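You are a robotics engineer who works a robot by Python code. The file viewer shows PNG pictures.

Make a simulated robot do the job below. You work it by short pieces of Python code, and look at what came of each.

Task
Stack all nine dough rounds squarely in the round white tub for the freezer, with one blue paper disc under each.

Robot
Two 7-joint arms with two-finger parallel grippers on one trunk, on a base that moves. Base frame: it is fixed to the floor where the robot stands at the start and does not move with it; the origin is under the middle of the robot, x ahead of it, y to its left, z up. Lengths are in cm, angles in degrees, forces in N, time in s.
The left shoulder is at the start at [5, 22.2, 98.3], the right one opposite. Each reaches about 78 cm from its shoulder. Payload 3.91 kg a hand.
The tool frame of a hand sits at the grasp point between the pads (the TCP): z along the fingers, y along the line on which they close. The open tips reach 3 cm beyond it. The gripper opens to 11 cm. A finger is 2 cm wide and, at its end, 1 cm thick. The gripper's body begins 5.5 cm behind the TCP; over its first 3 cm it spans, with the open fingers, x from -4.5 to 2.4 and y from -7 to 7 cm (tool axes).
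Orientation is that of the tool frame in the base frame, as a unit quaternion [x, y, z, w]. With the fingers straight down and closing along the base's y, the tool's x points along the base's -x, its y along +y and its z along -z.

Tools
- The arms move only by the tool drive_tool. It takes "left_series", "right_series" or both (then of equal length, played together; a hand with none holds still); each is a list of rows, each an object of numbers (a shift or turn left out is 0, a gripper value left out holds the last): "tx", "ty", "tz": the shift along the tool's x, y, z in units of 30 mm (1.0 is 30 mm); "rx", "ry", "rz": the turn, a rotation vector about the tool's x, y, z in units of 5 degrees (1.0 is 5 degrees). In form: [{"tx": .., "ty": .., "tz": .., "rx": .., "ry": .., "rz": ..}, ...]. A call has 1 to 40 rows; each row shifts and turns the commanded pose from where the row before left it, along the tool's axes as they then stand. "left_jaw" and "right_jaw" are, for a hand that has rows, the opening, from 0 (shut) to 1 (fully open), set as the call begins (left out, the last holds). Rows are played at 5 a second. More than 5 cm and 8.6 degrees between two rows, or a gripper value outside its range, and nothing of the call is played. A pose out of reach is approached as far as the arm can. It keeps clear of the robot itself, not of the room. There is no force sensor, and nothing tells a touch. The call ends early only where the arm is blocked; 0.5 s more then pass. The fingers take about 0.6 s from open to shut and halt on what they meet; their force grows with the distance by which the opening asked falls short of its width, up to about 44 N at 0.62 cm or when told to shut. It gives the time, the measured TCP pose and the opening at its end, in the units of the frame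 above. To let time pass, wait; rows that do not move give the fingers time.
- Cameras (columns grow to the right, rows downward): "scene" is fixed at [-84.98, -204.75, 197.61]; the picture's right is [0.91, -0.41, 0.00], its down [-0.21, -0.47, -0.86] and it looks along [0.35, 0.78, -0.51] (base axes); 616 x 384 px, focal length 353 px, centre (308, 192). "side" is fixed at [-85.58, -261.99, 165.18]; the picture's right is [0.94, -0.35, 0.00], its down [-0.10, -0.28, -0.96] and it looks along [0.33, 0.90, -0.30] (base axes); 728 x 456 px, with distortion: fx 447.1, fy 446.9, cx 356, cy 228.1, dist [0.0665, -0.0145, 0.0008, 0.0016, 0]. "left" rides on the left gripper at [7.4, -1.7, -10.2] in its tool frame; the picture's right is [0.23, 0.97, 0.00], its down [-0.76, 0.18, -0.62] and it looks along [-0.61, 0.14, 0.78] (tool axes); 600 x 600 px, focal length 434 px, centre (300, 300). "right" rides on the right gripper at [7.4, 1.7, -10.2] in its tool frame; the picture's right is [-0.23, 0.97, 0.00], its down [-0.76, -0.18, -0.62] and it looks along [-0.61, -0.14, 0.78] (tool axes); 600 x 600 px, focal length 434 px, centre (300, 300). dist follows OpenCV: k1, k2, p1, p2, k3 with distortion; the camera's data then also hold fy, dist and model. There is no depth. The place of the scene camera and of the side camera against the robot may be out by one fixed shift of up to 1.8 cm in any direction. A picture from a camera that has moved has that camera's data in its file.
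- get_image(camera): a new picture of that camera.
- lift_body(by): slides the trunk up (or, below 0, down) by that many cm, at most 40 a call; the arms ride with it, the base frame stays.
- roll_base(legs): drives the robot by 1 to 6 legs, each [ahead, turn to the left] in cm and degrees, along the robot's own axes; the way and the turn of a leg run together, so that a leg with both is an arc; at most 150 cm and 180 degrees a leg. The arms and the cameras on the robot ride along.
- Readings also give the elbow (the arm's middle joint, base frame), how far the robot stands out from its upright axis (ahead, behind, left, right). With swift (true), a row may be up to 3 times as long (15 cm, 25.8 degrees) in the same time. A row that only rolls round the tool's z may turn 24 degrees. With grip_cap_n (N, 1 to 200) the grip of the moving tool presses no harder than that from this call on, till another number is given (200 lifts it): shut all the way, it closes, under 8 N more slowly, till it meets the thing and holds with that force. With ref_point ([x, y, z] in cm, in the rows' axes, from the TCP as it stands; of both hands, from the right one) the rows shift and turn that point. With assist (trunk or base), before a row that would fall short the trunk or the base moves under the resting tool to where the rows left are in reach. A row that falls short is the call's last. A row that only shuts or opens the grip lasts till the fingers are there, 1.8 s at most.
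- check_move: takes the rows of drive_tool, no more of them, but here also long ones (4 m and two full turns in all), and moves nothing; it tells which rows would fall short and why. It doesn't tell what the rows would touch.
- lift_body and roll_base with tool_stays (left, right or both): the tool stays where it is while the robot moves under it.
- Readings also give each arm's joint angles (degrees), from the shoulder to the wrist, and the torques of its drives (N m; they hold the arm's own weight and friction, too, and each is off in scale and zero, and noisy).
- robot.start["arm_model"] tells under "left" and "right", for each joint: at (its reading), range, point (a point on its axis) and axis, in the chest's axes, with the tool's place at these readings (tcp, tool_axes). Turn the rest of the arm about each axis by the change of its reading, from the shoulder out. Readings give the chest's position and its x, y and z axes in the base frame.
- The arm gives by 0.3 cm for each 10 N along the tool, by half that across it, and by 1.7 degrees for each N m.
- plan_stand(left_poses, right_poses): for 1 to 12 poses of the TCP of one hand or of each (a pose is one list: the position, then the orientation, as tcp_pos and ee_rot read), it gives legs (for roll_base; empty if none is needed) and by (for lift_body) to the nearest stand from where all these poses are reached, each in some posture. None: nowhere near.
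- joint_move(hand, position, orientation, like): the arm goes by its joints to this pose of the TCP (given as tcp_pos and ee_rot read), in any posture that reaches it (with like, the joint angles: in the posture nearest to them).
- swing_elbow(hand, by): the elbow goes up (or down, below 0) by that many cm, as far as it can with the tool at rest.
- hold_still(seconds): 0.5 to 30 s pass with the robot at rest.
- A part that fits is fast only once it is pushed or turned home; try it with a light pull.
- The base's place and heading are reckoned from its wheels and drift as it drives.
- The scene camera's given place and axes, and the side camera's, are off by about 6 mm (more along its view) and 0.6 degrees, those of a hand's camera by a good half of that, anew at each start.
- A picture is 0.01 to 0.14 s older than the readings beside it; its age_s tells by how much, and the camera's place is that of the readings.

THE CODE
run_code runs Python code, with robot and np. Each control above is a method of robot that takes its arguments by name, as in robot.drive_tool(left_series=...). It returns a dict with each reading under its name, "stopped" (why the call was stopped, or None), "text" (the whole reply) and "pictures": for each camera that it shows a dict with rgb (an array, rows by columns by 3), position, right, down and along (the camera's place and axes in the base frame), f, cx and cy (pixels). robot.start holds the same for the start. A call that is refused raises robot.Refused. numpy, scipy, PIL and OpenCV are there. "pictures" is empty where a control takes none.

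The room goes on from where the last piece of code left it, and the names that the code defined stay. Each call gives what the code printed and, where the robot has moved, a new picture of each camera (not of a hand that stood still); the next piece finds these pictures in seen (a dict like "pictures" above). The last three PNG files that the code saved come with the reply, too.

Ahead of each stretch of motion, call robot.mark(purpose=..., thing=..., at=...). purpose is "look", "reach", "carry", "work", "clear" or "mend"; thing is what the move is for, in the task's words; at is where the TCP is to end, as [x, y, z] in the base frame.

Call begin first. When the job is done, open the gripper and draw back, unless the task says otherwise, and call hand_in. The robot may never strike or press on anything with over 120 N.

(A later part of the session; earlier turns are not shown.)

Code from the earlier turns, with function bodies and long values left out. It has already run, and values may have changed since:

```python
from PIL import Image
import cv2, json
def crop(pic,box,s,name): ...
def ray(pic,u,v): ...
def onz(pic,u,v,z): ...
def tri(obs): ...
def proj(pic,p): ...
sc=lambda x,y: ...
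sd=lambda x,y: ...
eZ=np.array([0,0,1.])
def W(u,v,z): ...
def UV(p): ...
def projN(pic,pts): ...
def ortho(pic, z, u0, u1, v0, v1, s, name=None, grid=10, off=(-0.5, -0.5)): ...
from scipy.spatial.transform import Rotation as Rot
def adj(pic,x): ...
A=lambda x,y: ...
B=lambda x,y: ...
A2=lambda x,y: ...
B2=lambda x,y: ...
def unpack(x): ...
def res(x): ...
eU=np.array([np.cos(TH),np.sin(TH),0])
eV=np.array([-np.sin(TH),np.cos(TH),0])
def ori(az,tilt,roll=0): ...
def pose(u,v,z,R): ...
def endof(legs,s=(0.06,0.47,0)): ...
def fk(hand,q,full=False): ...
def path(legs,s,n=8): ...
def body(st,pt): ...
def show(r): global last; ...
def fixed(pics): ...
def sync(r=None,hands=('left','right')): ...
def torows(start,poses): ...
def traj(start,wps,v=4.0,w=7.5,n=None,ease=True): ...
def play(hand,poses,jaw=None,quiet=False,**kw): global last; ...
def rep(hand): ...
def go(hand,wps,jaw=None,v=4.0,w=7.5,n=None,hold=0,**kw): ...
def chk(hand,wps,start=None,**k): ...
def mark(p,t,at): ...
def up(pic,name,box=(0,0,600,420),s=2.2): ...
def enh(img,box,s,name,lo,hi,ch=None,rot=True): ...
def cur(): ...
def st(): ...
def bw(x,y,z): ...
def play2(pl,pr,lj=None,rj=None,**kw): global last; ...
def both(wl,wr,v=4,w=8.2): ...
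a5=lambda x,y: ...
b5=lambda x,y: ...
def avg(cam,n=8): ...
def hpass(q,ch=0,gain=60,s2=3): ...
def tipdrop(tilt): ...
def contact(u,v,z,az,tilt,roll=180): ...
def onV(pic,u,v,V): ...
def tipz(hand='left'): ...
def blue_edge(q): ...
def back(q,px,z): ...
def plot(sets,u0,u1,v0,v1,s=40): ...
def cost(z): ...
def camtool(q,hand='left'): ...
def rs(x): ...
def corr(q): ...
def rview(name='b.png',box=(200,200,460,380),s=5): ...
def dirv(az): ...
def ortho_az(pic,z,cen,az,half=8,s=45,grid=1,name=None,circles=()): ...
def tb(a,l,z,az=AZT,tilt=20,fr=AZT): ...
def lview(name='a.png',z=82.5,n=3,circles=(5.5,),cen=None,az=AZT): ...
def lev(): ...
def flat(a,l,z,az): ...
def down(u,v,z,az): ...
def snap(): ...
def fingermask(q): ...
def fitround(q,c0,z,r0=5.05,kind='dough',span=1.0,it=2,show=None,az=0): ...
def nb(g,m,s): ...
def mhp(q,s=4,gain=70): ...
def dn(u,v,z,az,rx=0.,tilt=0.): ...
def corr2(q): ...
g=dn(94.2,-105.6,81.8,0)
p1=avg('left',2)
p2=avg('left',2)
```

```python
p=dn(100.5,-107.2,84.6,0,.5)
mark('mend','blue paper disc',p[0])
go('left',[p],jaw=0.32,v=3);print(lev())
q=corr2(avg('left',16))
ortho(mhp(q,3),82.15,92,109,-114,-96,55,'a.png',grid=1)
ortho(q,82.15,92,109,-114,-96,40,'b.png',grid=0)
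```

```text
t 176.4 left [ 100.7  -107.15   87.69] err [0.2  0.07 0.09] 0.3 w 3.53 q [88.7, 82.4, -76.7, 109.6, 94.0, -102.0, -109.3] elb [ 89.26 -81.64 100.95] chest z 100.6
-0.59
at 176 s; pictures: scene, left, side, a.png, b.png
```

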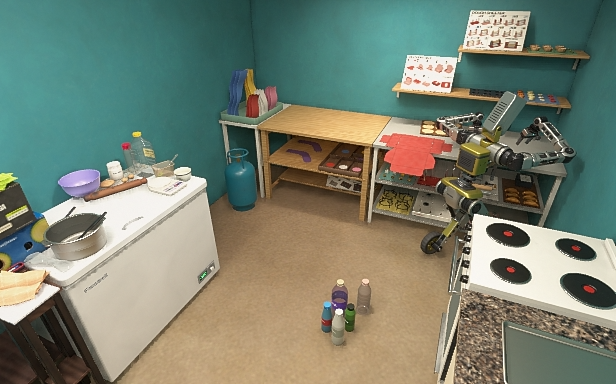

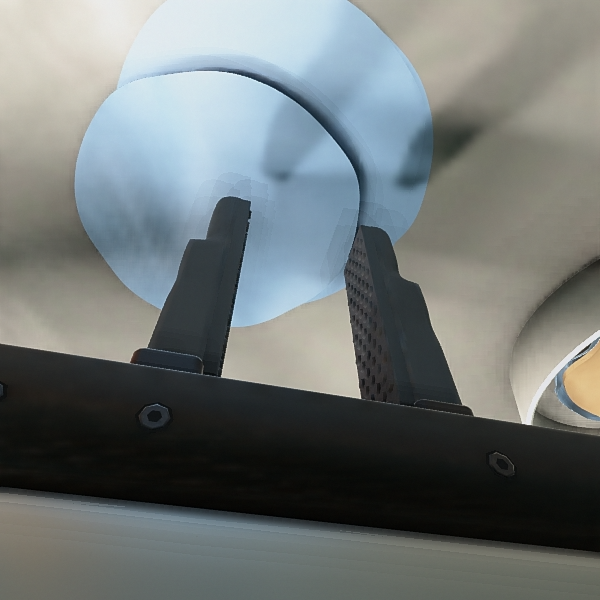

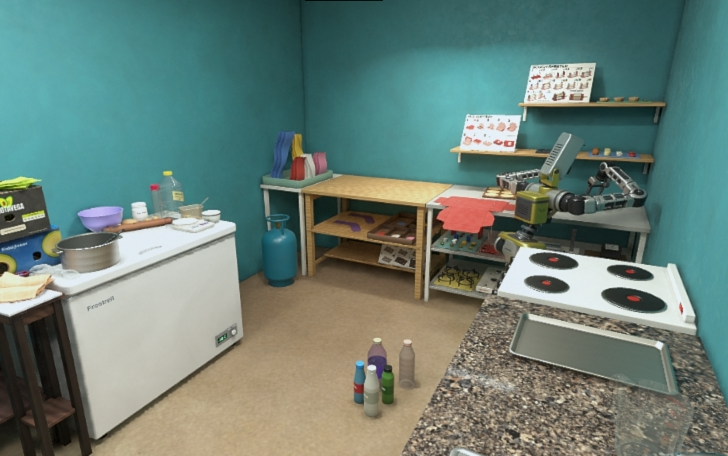

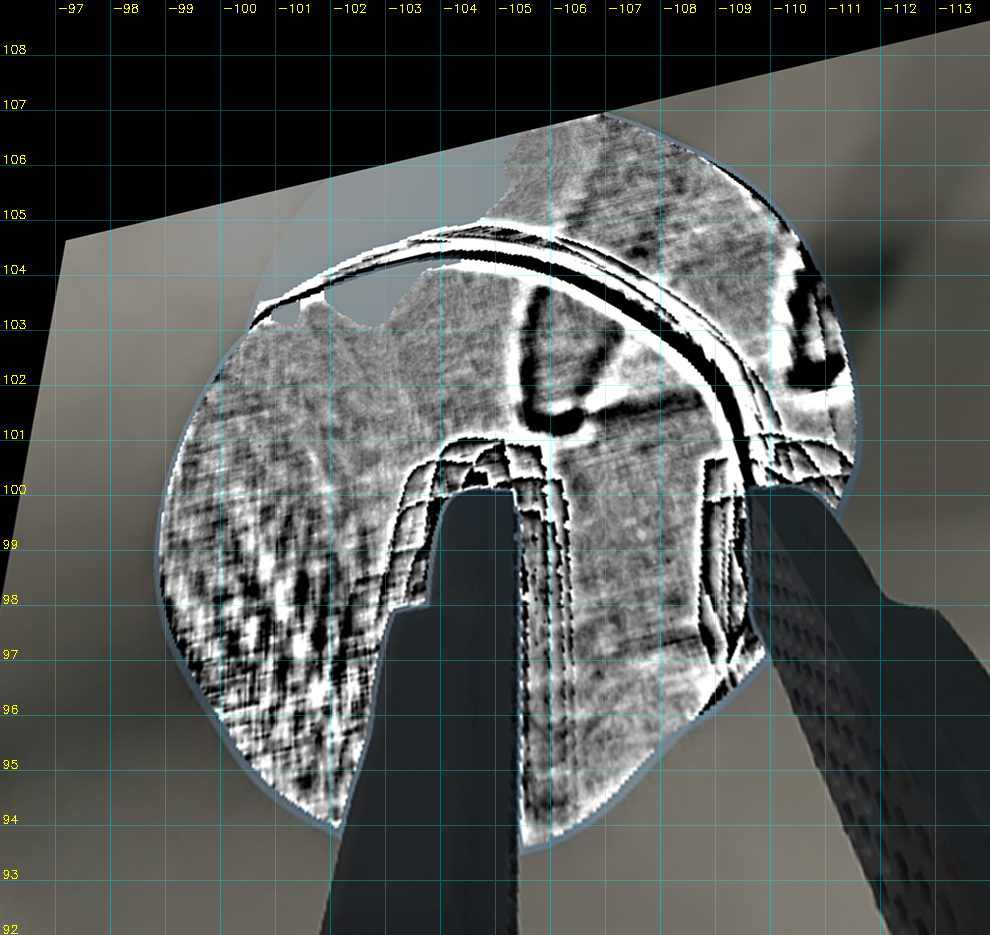

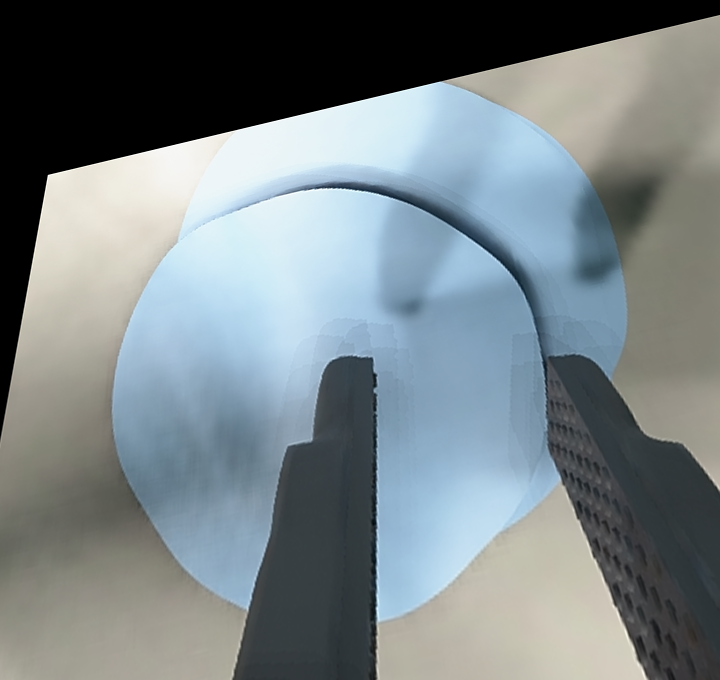

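```python
h=np.array([100.0,-108.05]);az=18
mark('mend','blue paper disc',dn(*h,81.85,az,.5)[0])
go('left',[dn(*h,82.9,az,.5),dn(*h,81.83,az,.5)],v=1.3,hold=0);print(lev())
go('left',[dn(*h,81.83,az,.5),dn(*h,81.83,az,.15)],jaw=0.75,n=2);print(lev())
q=corr2(avg('left',6));ortho(q,82.15,90,109,-116,-93,40,'b.png',grid=2)
go('left',[dn(*h,81.83,az,.15)],jaw=1.0);print(lev())
q=corr2(avg('left',6));ortho(q,82.15,90,109,-116,-93,40,'a.png',grid=2)
```

```text
t 177.7 left [  99.99 -108.26   85.25] err [-0.02 -0.19  0.42] 0.3 w 3.53 q [85.2, 81.9, -77.9, 111.2, 92.2, -97.6, -89.9] elb [ 89.3  -81.8  100.46] chest z 100.61
-0.57
t 178.2 left [  99.99 -108.26   85.23] err [-0.01 -0.21  0.4 ] 0.1 w 8.19 q [85.2, 82.2, -77.8, 111.5, 92.1, -97.2, -89.7] elb [ 89.16 -81.46 100.66] chest z 100.61
-0.2
t 178.9 left [  99.98 -108.27   85.22] err [-0.03 -0.21  0.39] 0.3 w 10.98 q [85.1, 82.3, -77.8, 111.6, 92.2, -97.0, -89.6] elb [ 89.16 -81.46 100.66] chest z 100.6
0.16
at 179 s; pictures: scene, left, side, b.png, a.png
```

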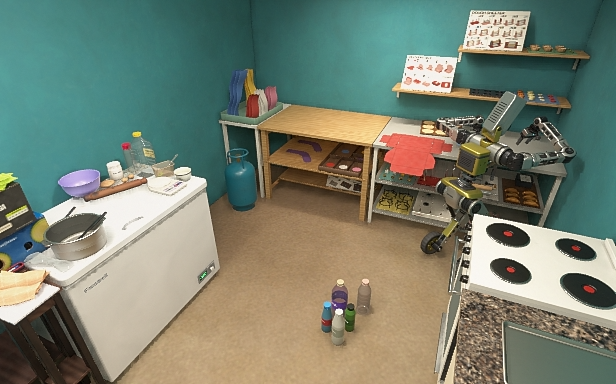

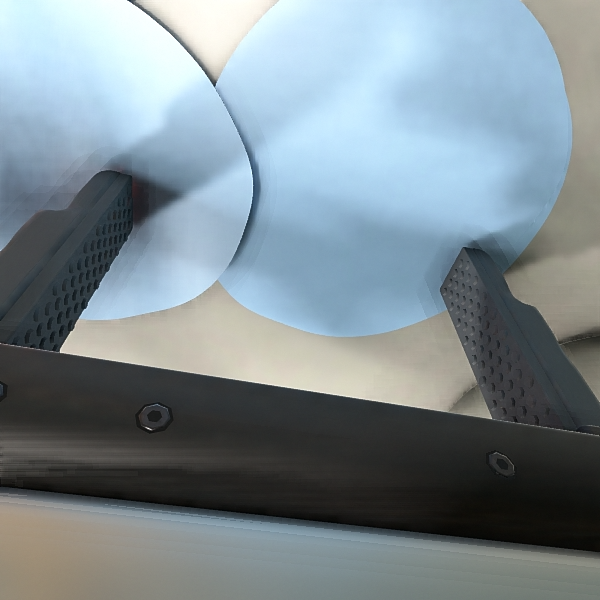

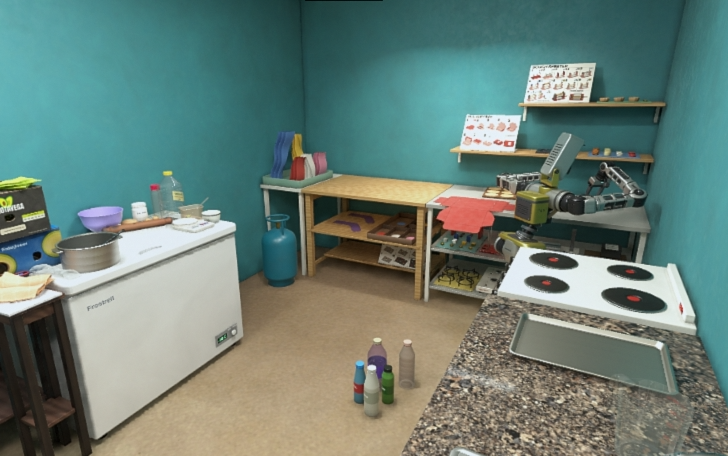

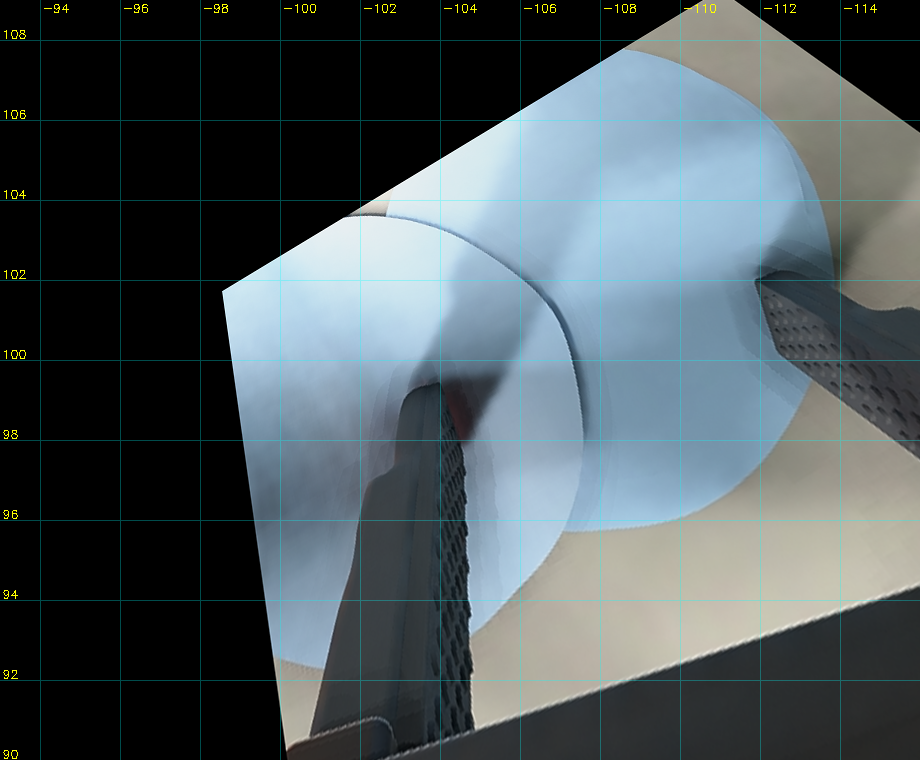

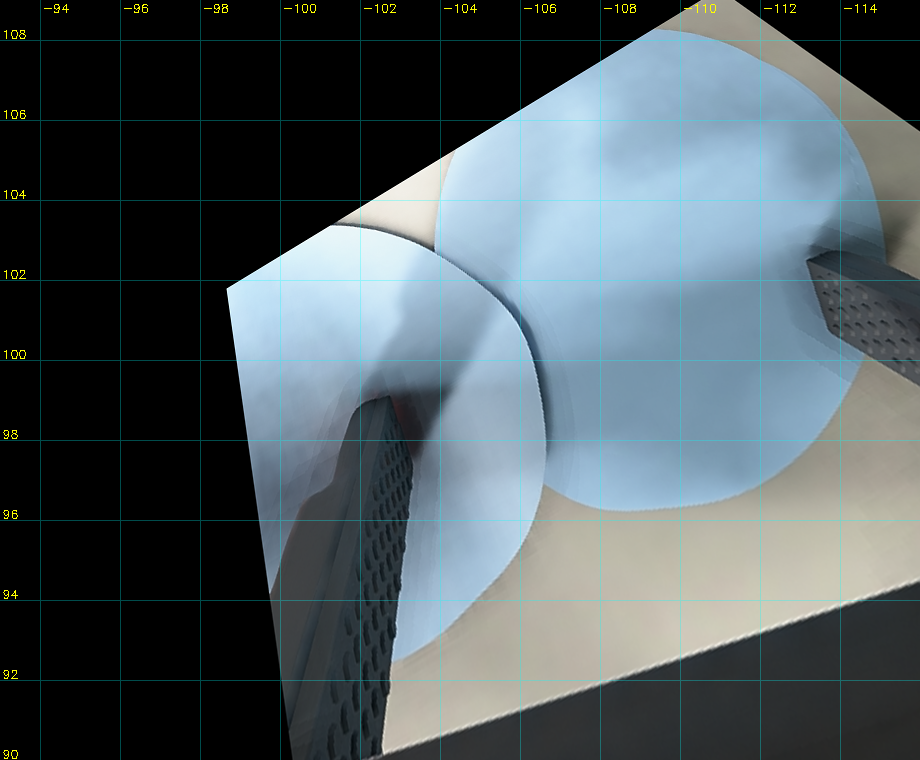

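```python
p=dn(97.8,-101.2,84.3,100)
mark('reach','blue paper disc',dn(97.8,-101.2,82,100)[0])
go('left',[dn(99.9,-107.8,83.4,22),dn(98.8,-104.5,84.3,60),p],jaw=1.0,v=3,w=8.3);print(lev())
def outline(q,c0,z,r0=5.35,span=1.0,step=5):
    f=q['f32'];g=3*(np.log(f[...,2]+8)-np.log(f[...,0]+8));g=cv2.GaussianBlur(g.astype('f4'),(0,0),.7);fm=fingermask(q)
    th=np.radians(np.arange(0,360,step));rr=np.arange(r0-span,r0+span,.02)
    uv=np.array(c0)+rr[None,:,None]*np.stack([np.cos(th),np.sin(th)],-1)[:,None,:]
    x,y=projN(q,uv[...,:1]*eU+uv[...,1:]*eV+z*eZ)
    ok=(x>2)&(x<597)&(y>2)&(y<597);ok&=fm[np.clip(y,0,599).astype(int),np.clip(x,0,599).astype(int)]==0
    s=cv2.remap(g,(x-.5).astype('f4'),(y-.5).astype('f4'),cv2.INTER_LINEAR)
    d=s[:,:-6]-s[:,6:];d[~(ok[:,:-6]&ok[:,6:])]=0
    j=d.argmax(1);good=d.max(1)>0.2
    return uv[np.arange(len(th)),j+3][good]
q=corr2(avg('left',6))
E=outline(q,(97.9,-101.3),82.1)
for a in range(80,140,10):
    l=dirv(a+90);x=E@l;print(a,'width %.2f mid %.2f'%(x.max()-x.min(),(x.max()+x.min())/2-np.array([97.9,-101.3])@l))
c,r_,n,_=fitround(q,(97.9,-101.3),82.1,5.35,'blue',span=.7);print(c,r_,n)
ortho(q,82.1,90,109,-112,-93,45,'a.png',grid=1)
```

```text
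t 181.6 left [  97.88 -101.3    87.37] err [ 0.08 -0.1   0.07] 0.4 w 10.98 q [85.0, 96.4, -73.1, 118.6, 96.5, -100.0, -13.8] elb [ 84.39 -75.99 101.08] chest z 100.33
-0.29
80 width 11.14 mid -0.16
90 width 11.14 mid -0.16
100 width 11.10 mid -0.10
110 width 11.01 mid -0.04
120 width 11.02 mid -0.10
130 width 10.96 mid -0.19
[  98.04 -101.27] 5.516509353186527 70
at 182 s; pictures: scene, left, side, a.png
```

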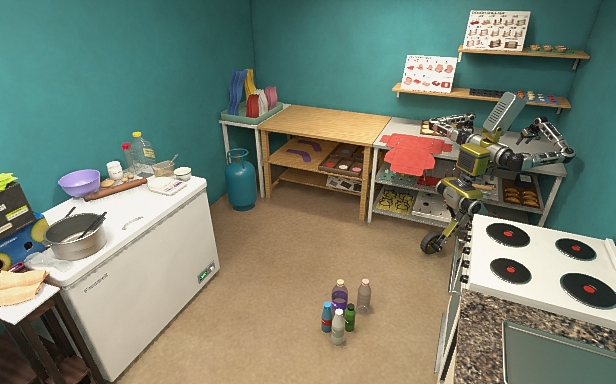

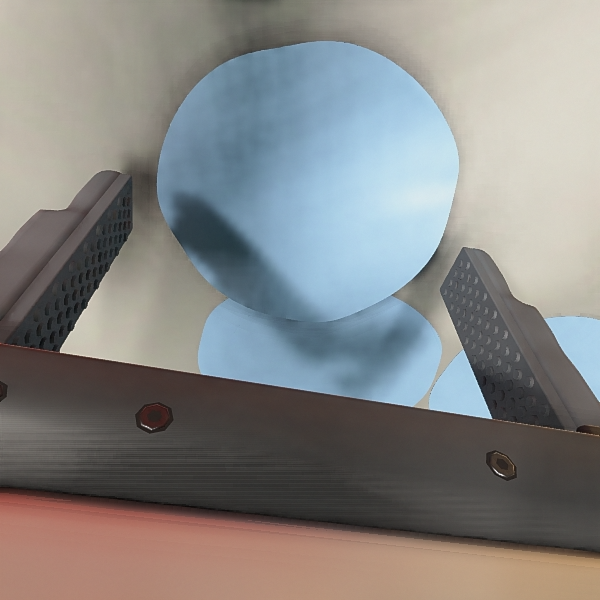

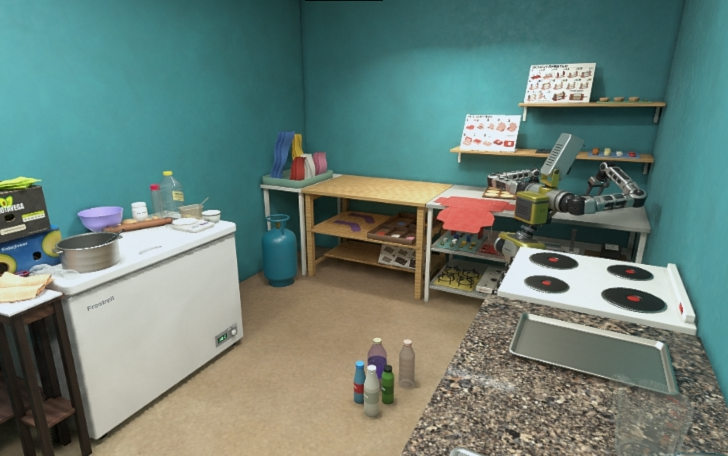

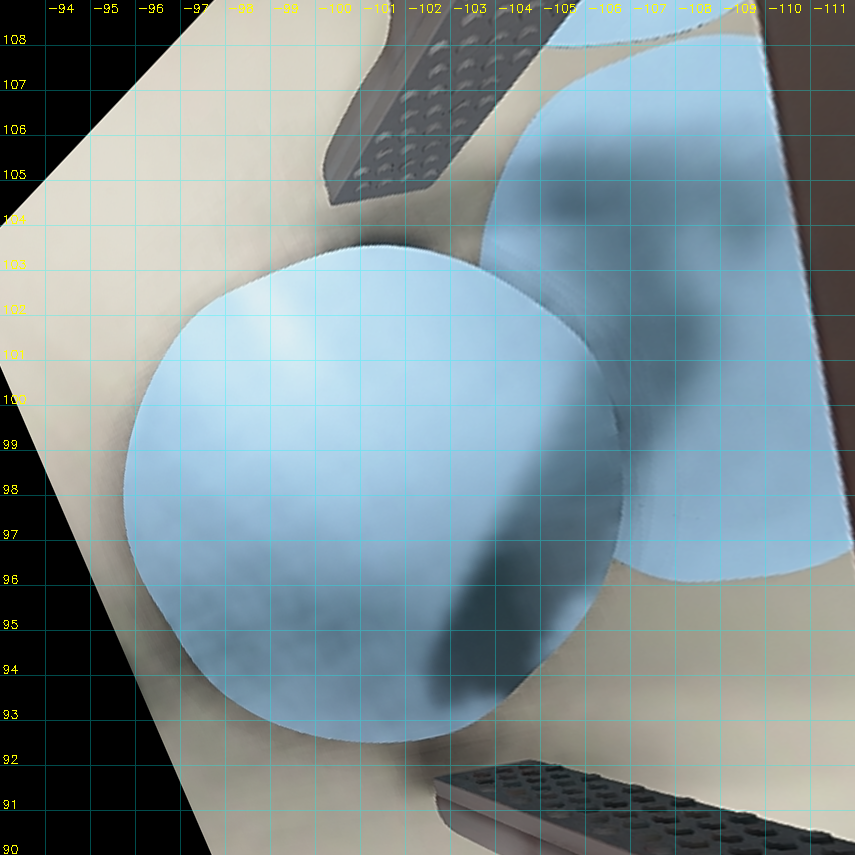

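```python
h=np.array([97.92,-101.03]);az=100
g=dn(*h,81.93,az,-.2)
go('left',[dn(*h,82.9,az,-.2),g],v=1.2);print(lev())
p1=avg('left',2)
go('left',[g],jaw=0.72);print(lev())
p2=avg('left',2)
def pair(p1,p2,name='a.png',box=(80,0,540,420)):
    a=np.hstack([p['rgb'][box[1]:box[3],box[0]:box[2]] for p in(p1,p2)]);Image.fromarray(a).resize((int(a.shape[1]*1.6),int(a.shape[0]*1.6)),Image.LANCZOS).save(name)
pair(p1,p2)
```

```text
t 182.4 left [  97.88 -101.03   85.1 ] err [-0.03 -0.    0.17] 0.5 w 10.98 q [82.5, 97.5, -75.4, 119.3, 94.6, -95.6, -14.7] elb [ 84.07 -75.79 101.14] chest z 100.34
-0.33
t 183.6 left [  97.83 -101.05   85.09] err [-0.08 -0.02  0.16] 0.1 w 7.94 q [82.4, 97.5, -75.3, 119.8, 94.1, -95.6, -14.3] elb [ 84.07 -75.79 101.14] chest z 100.34
0.25
at 184 s; pictures: scene, left, side, a.png
```

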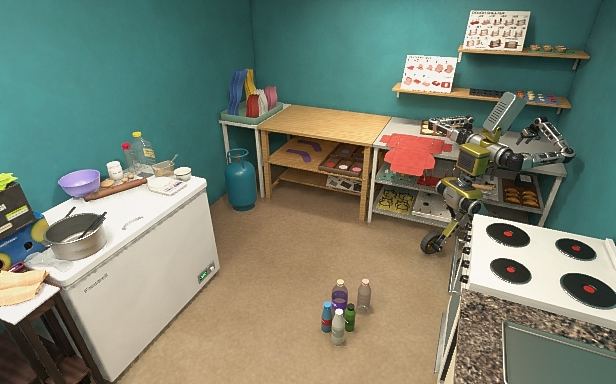

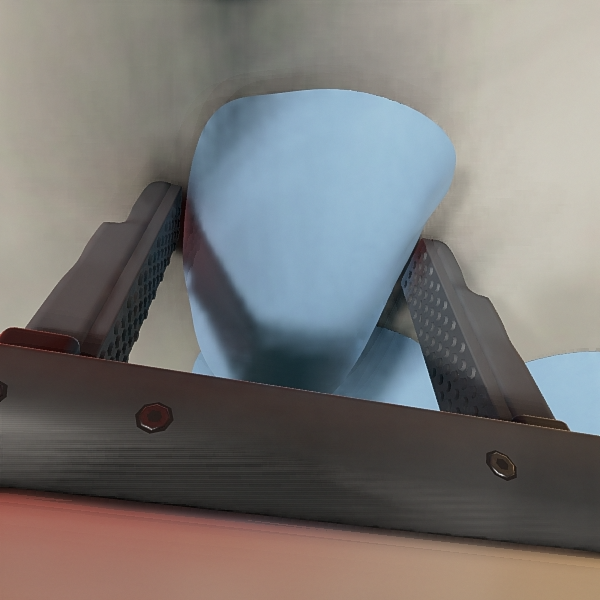

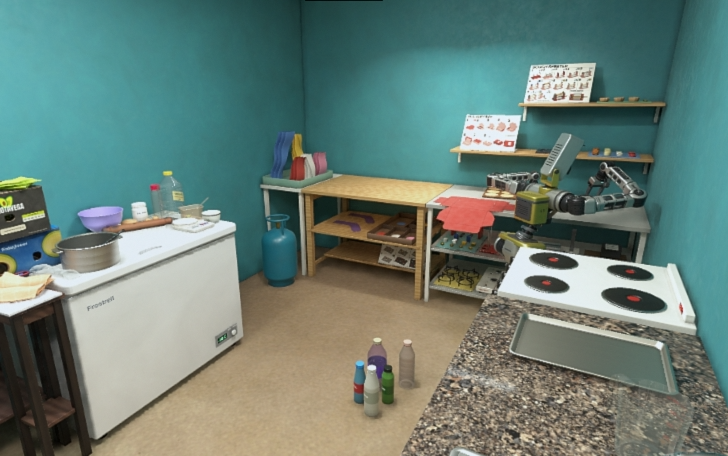

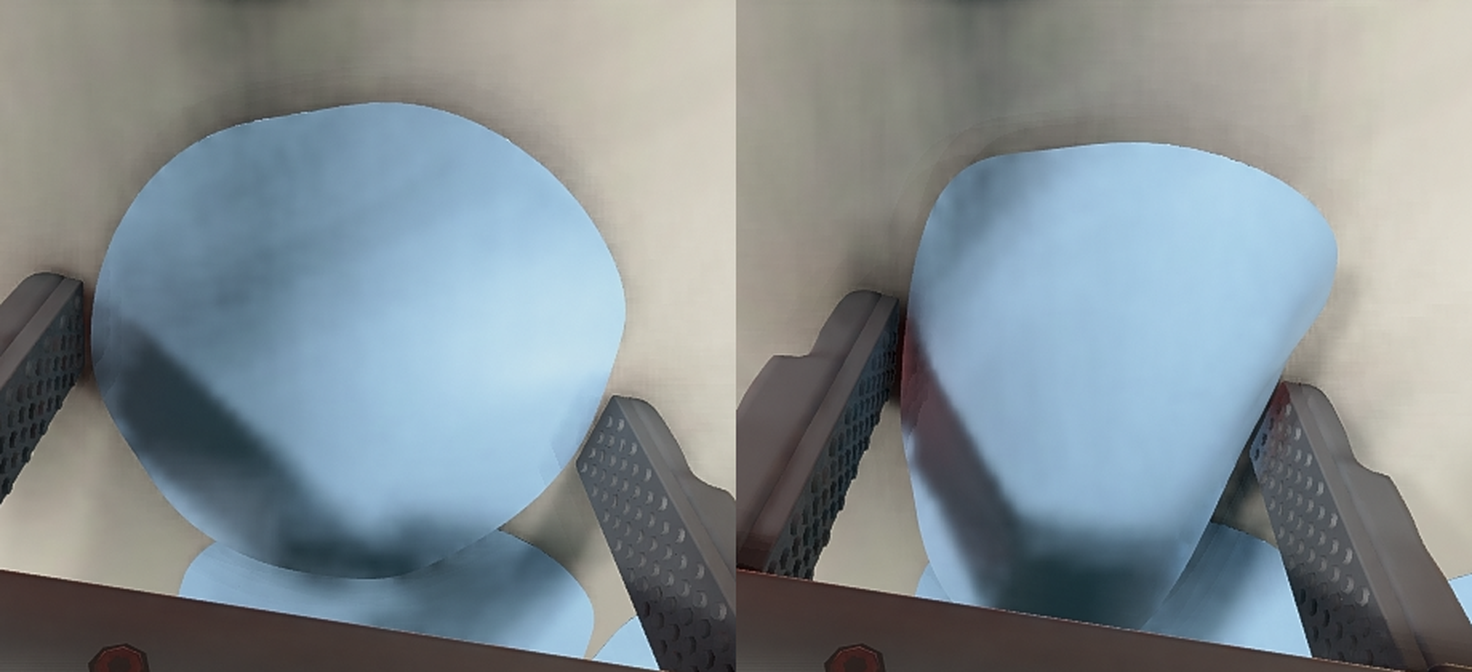

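```python
go('left',[g],jaw=0.5,quiet=True)
p1=avg('left',2)
go('left',[g],jaw=0.32)
p2=avg('left',2)
pair(p1,p2)
up(avg('right',3),'b.png',(280,200,600,380),4)
```

```text
t 190.0 left [  97.83 -101.05   85.09] err [-0.08 -0.02  0.16] 0.2 w 3.53 q [82.4, 97.5, -75.3, 119.8, 94.1, -95.6, -14.3] elb [ 84.07 -75.79 101.14] chest z 100.34
at 190 s; pictures: scene, left, side, a.png, b.png
```

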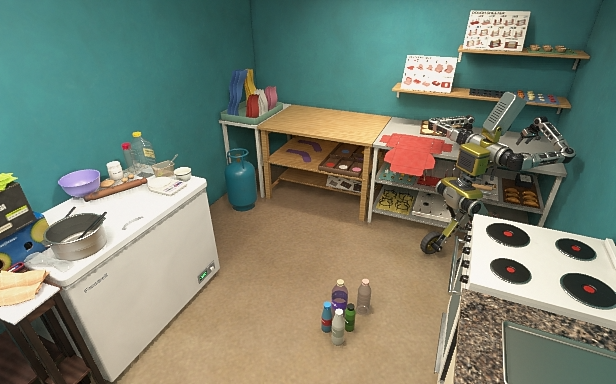

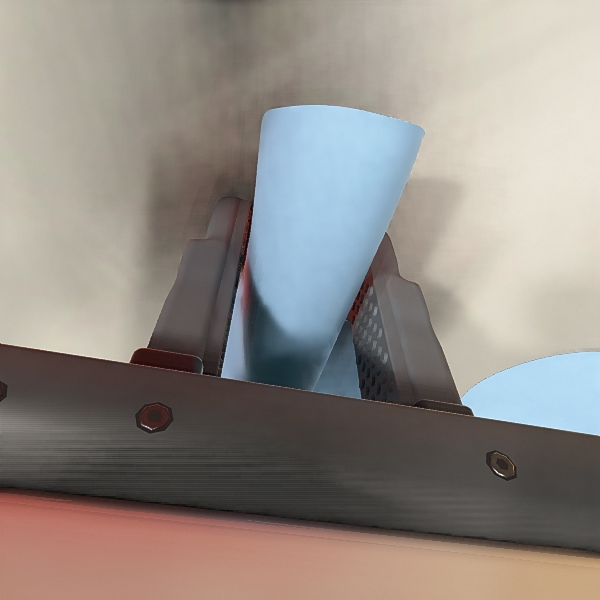

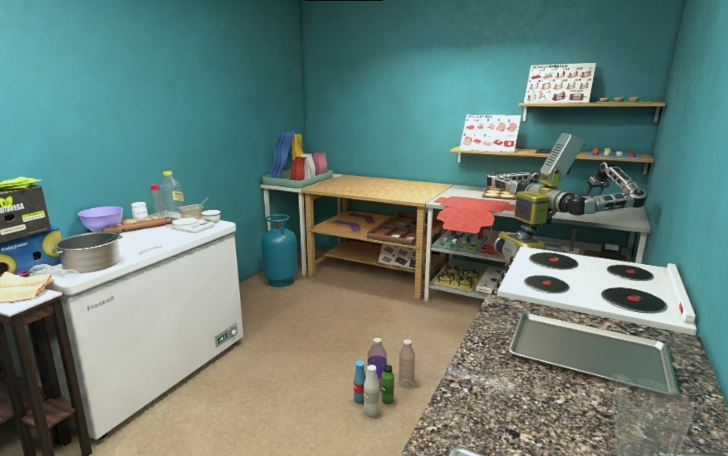

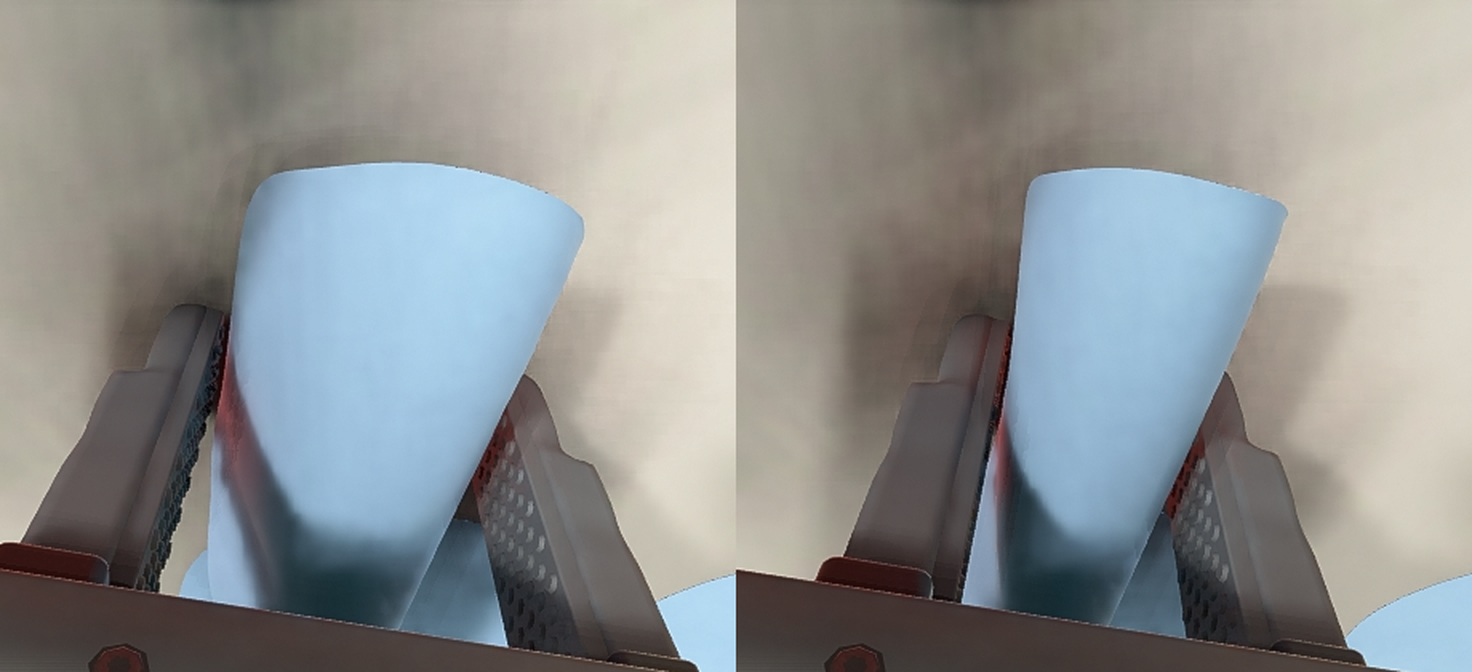

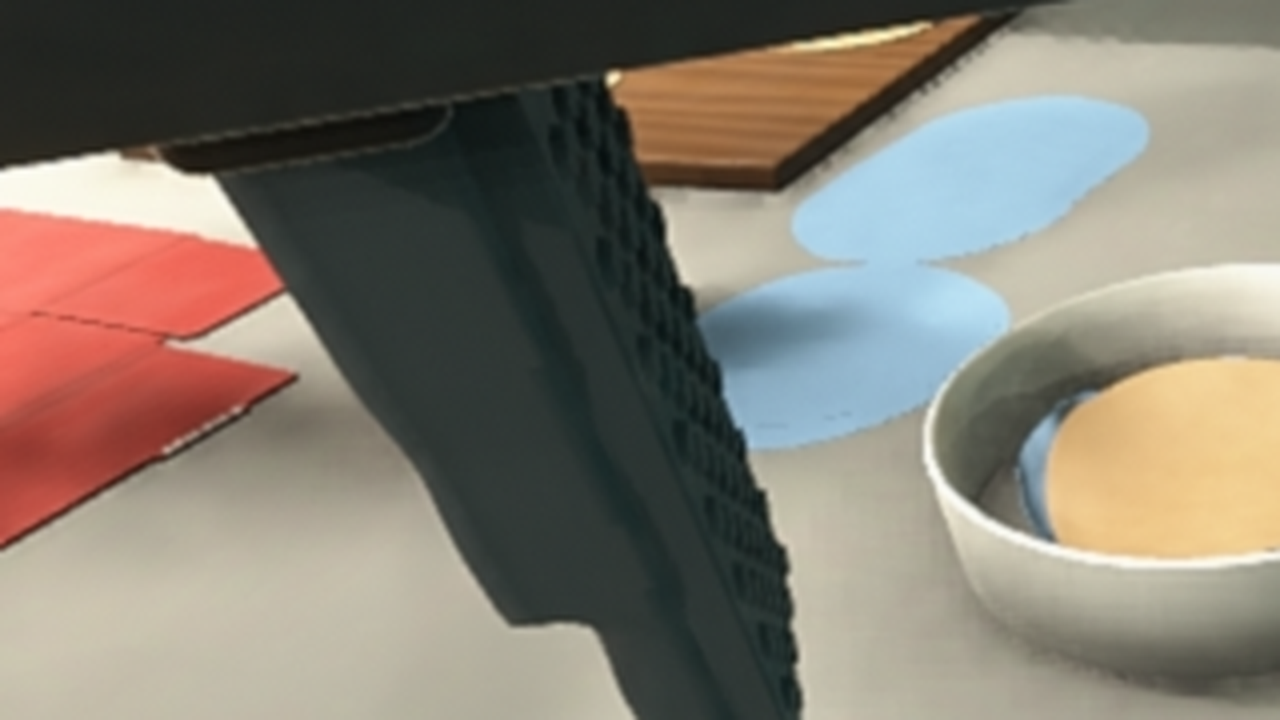

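```python
tg=np.array([97.45,-126.0])
mark('carry','blue paper disc',dn(*tg,84.2,85)[0])
go('left',[dn(*h,84,az),dn(97.8,-106,87.3,96),dn(97.5,-121,87.5,87),dn(*tg,86.5,85)],v=3)
q=corr2(avg('left',1))
ortho_az(q,85.4,tg,0,9,45,name='a.png',circles=(7.35,))
up(avg('right',1),'b.png',(215,190,375,320),7)
```

```text
t 192.7 left [  97.43 -126.11   89.6 ] err [-0.02 -0.11  0.1 ] 0.4 w 3.53 q [91.8, 48.2, -77.9, 93.6, 92.4, -103.6, -6.2] elb [ 95.1  -98.27 101.98] chest z 100.85
at 193 s; pictures: scene, left, side, a.png, b.png
```

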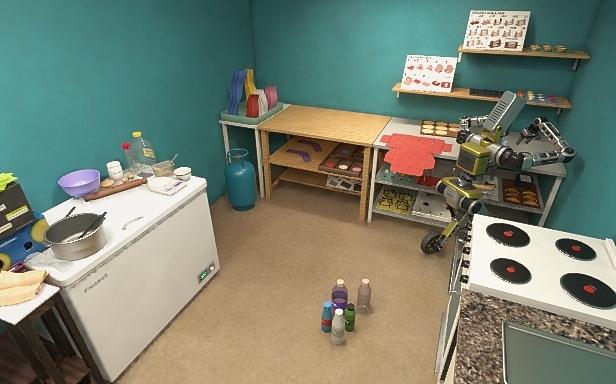

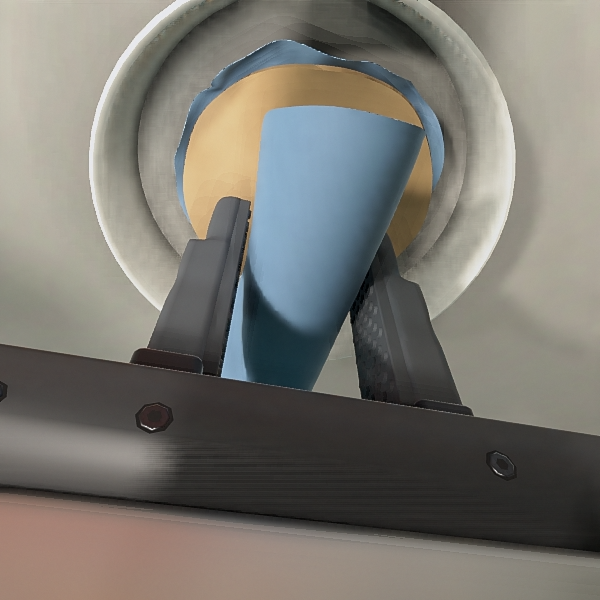

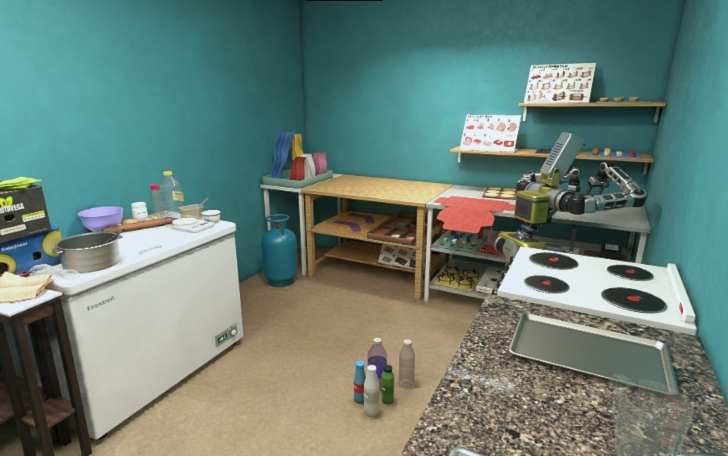

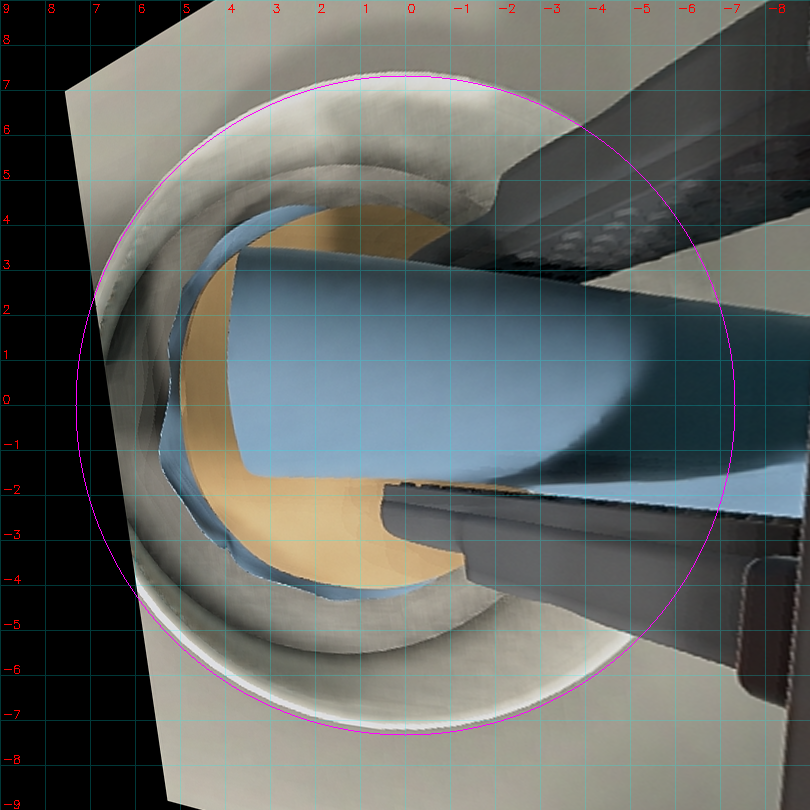

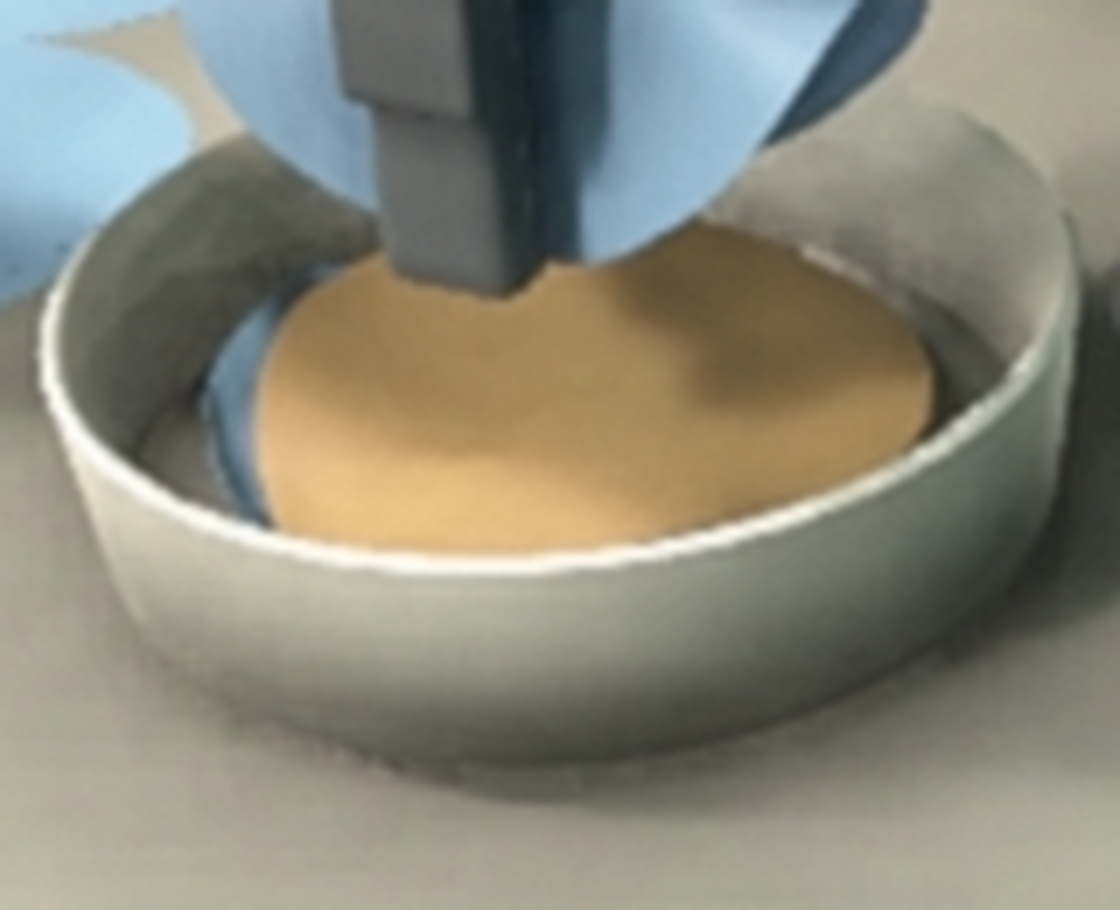

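```python
TUBC=np.array([97.53,-126.0])
g=dn(97.53,-125.93,84.05,85)
go('left',[g],v=1.5,quiet=True)
go('left',[g],jaw=0.72,quiet=True)
p1=avg('left',1)
go('left',[g],jaw=1.0)
q=corr2(avg('left',2))
pair(p1,q)
up(avg('right',2),'b.png',(215,190,375,320),7)
```

```text
t 194.7 left [  97.78 -125.87   87.16] err [0.25 0.06 0.11] 0.3 w 10.98 q [89.0, 49.0, -78.6, 94.5, 90.4, -100.8, -6.5] elb [ 94.93 -97.6  100.97] chest z 100.85
at 195 s; pictures: scene, left, side, a.png, b.png
```

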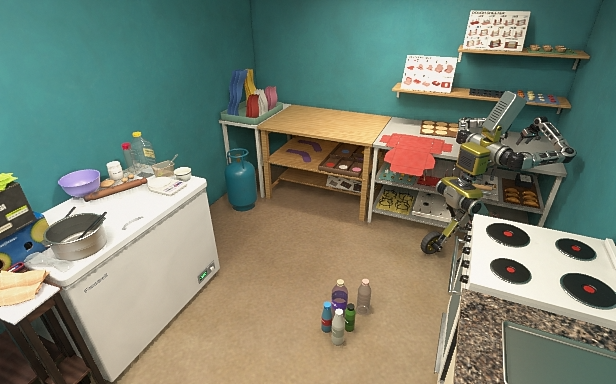

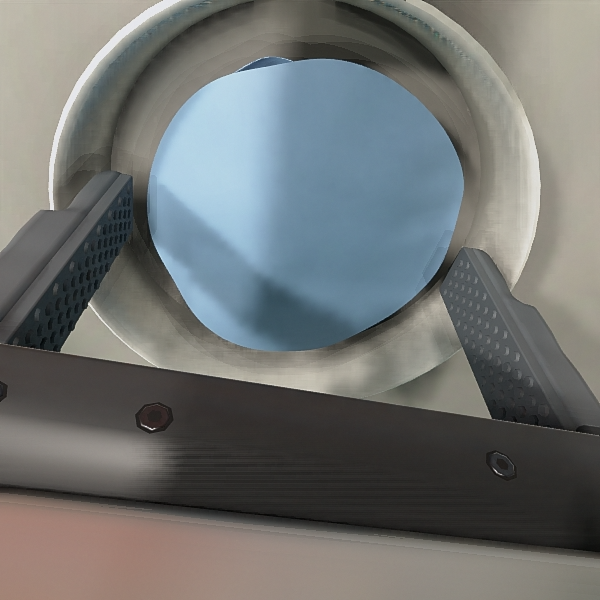

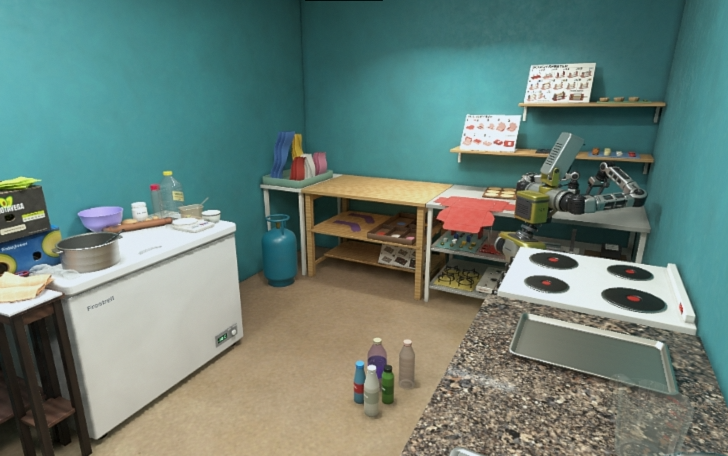

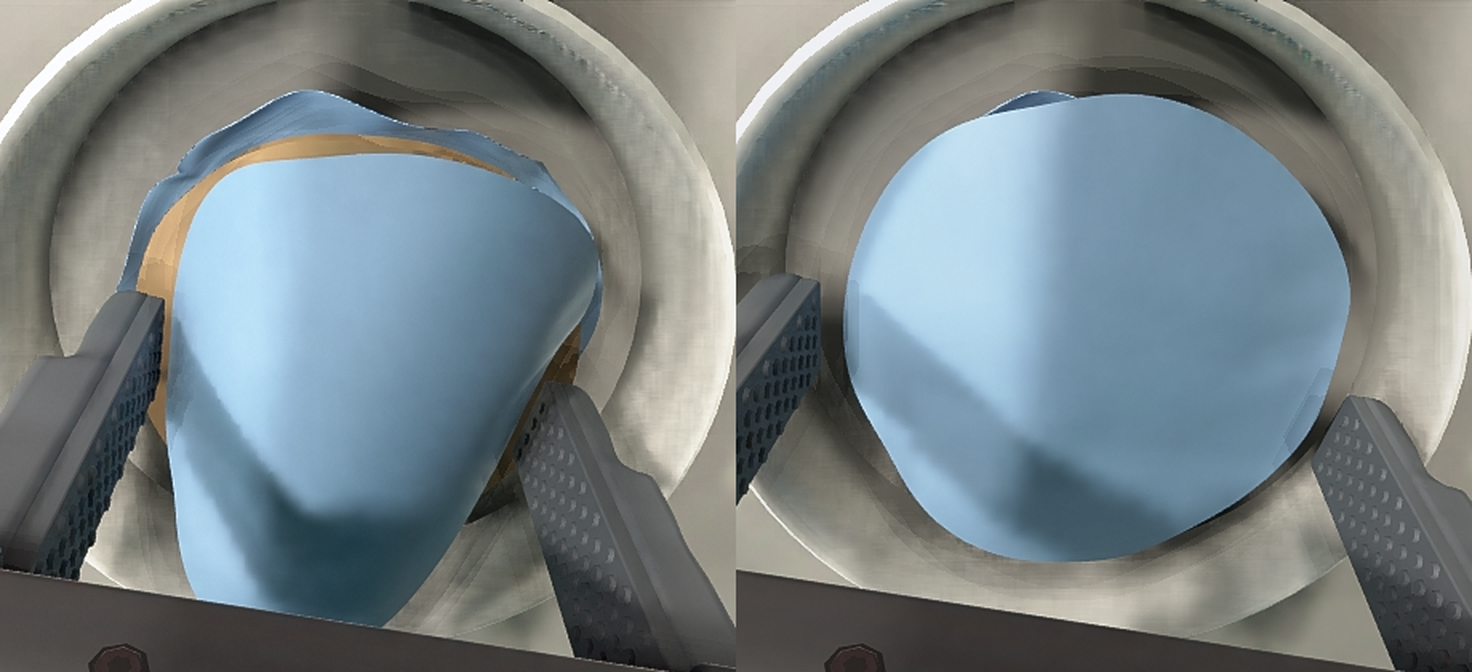

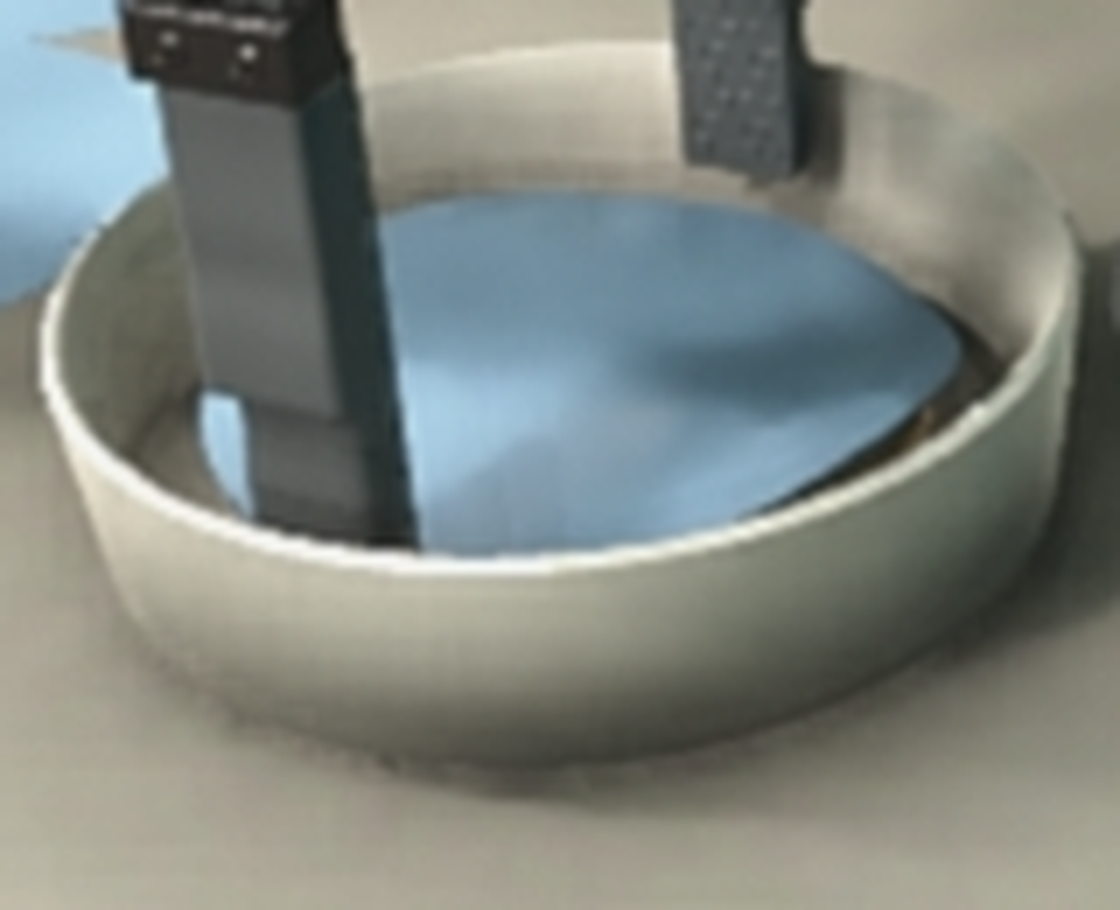

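```python
for z in(83.0,83.5): print(z,fitround(q,TUBC,z,5.3,'blue',span=.9)[:3])
c0=np.array([117.25,-81.2])
p=dn(*c0,86.5,48)
mark('reach','dough round',dn(*c0,83.2,48)[0])
go('left',[dn(97.6,-125.9,87,85),dn(101,-118,89,78),dn(112,-92,88.5,56),p],jaw=1.0,v=4.5)
q=corr2(avg('left',2))
c,r_,n,E=fitround(q,c0,83.5,show='a.png',az=0);print(c,r_,n,lev())
```

```text
83.0 (array([  97.68, -126.17]), np.float64(5.505961961583917), 72)
83.5 (array([  97.64, -125.9 ]), np.float64(5.31458889027482), 72)
t 198.2 left [117.41 -81.47  89.51] err [ 0.16 -0.27  0.01] 0.3 w 10.98 q [90.5, 81.9, -68.4, 44.3, 74.2, -105.4, -128.8] elb [ 89.22 -81.59 101.75] chest z 100.81
[117.08 -81.33] 4.977714460188006 90 0.08
at 198 s; pictures: scene, left, side, a.png
```

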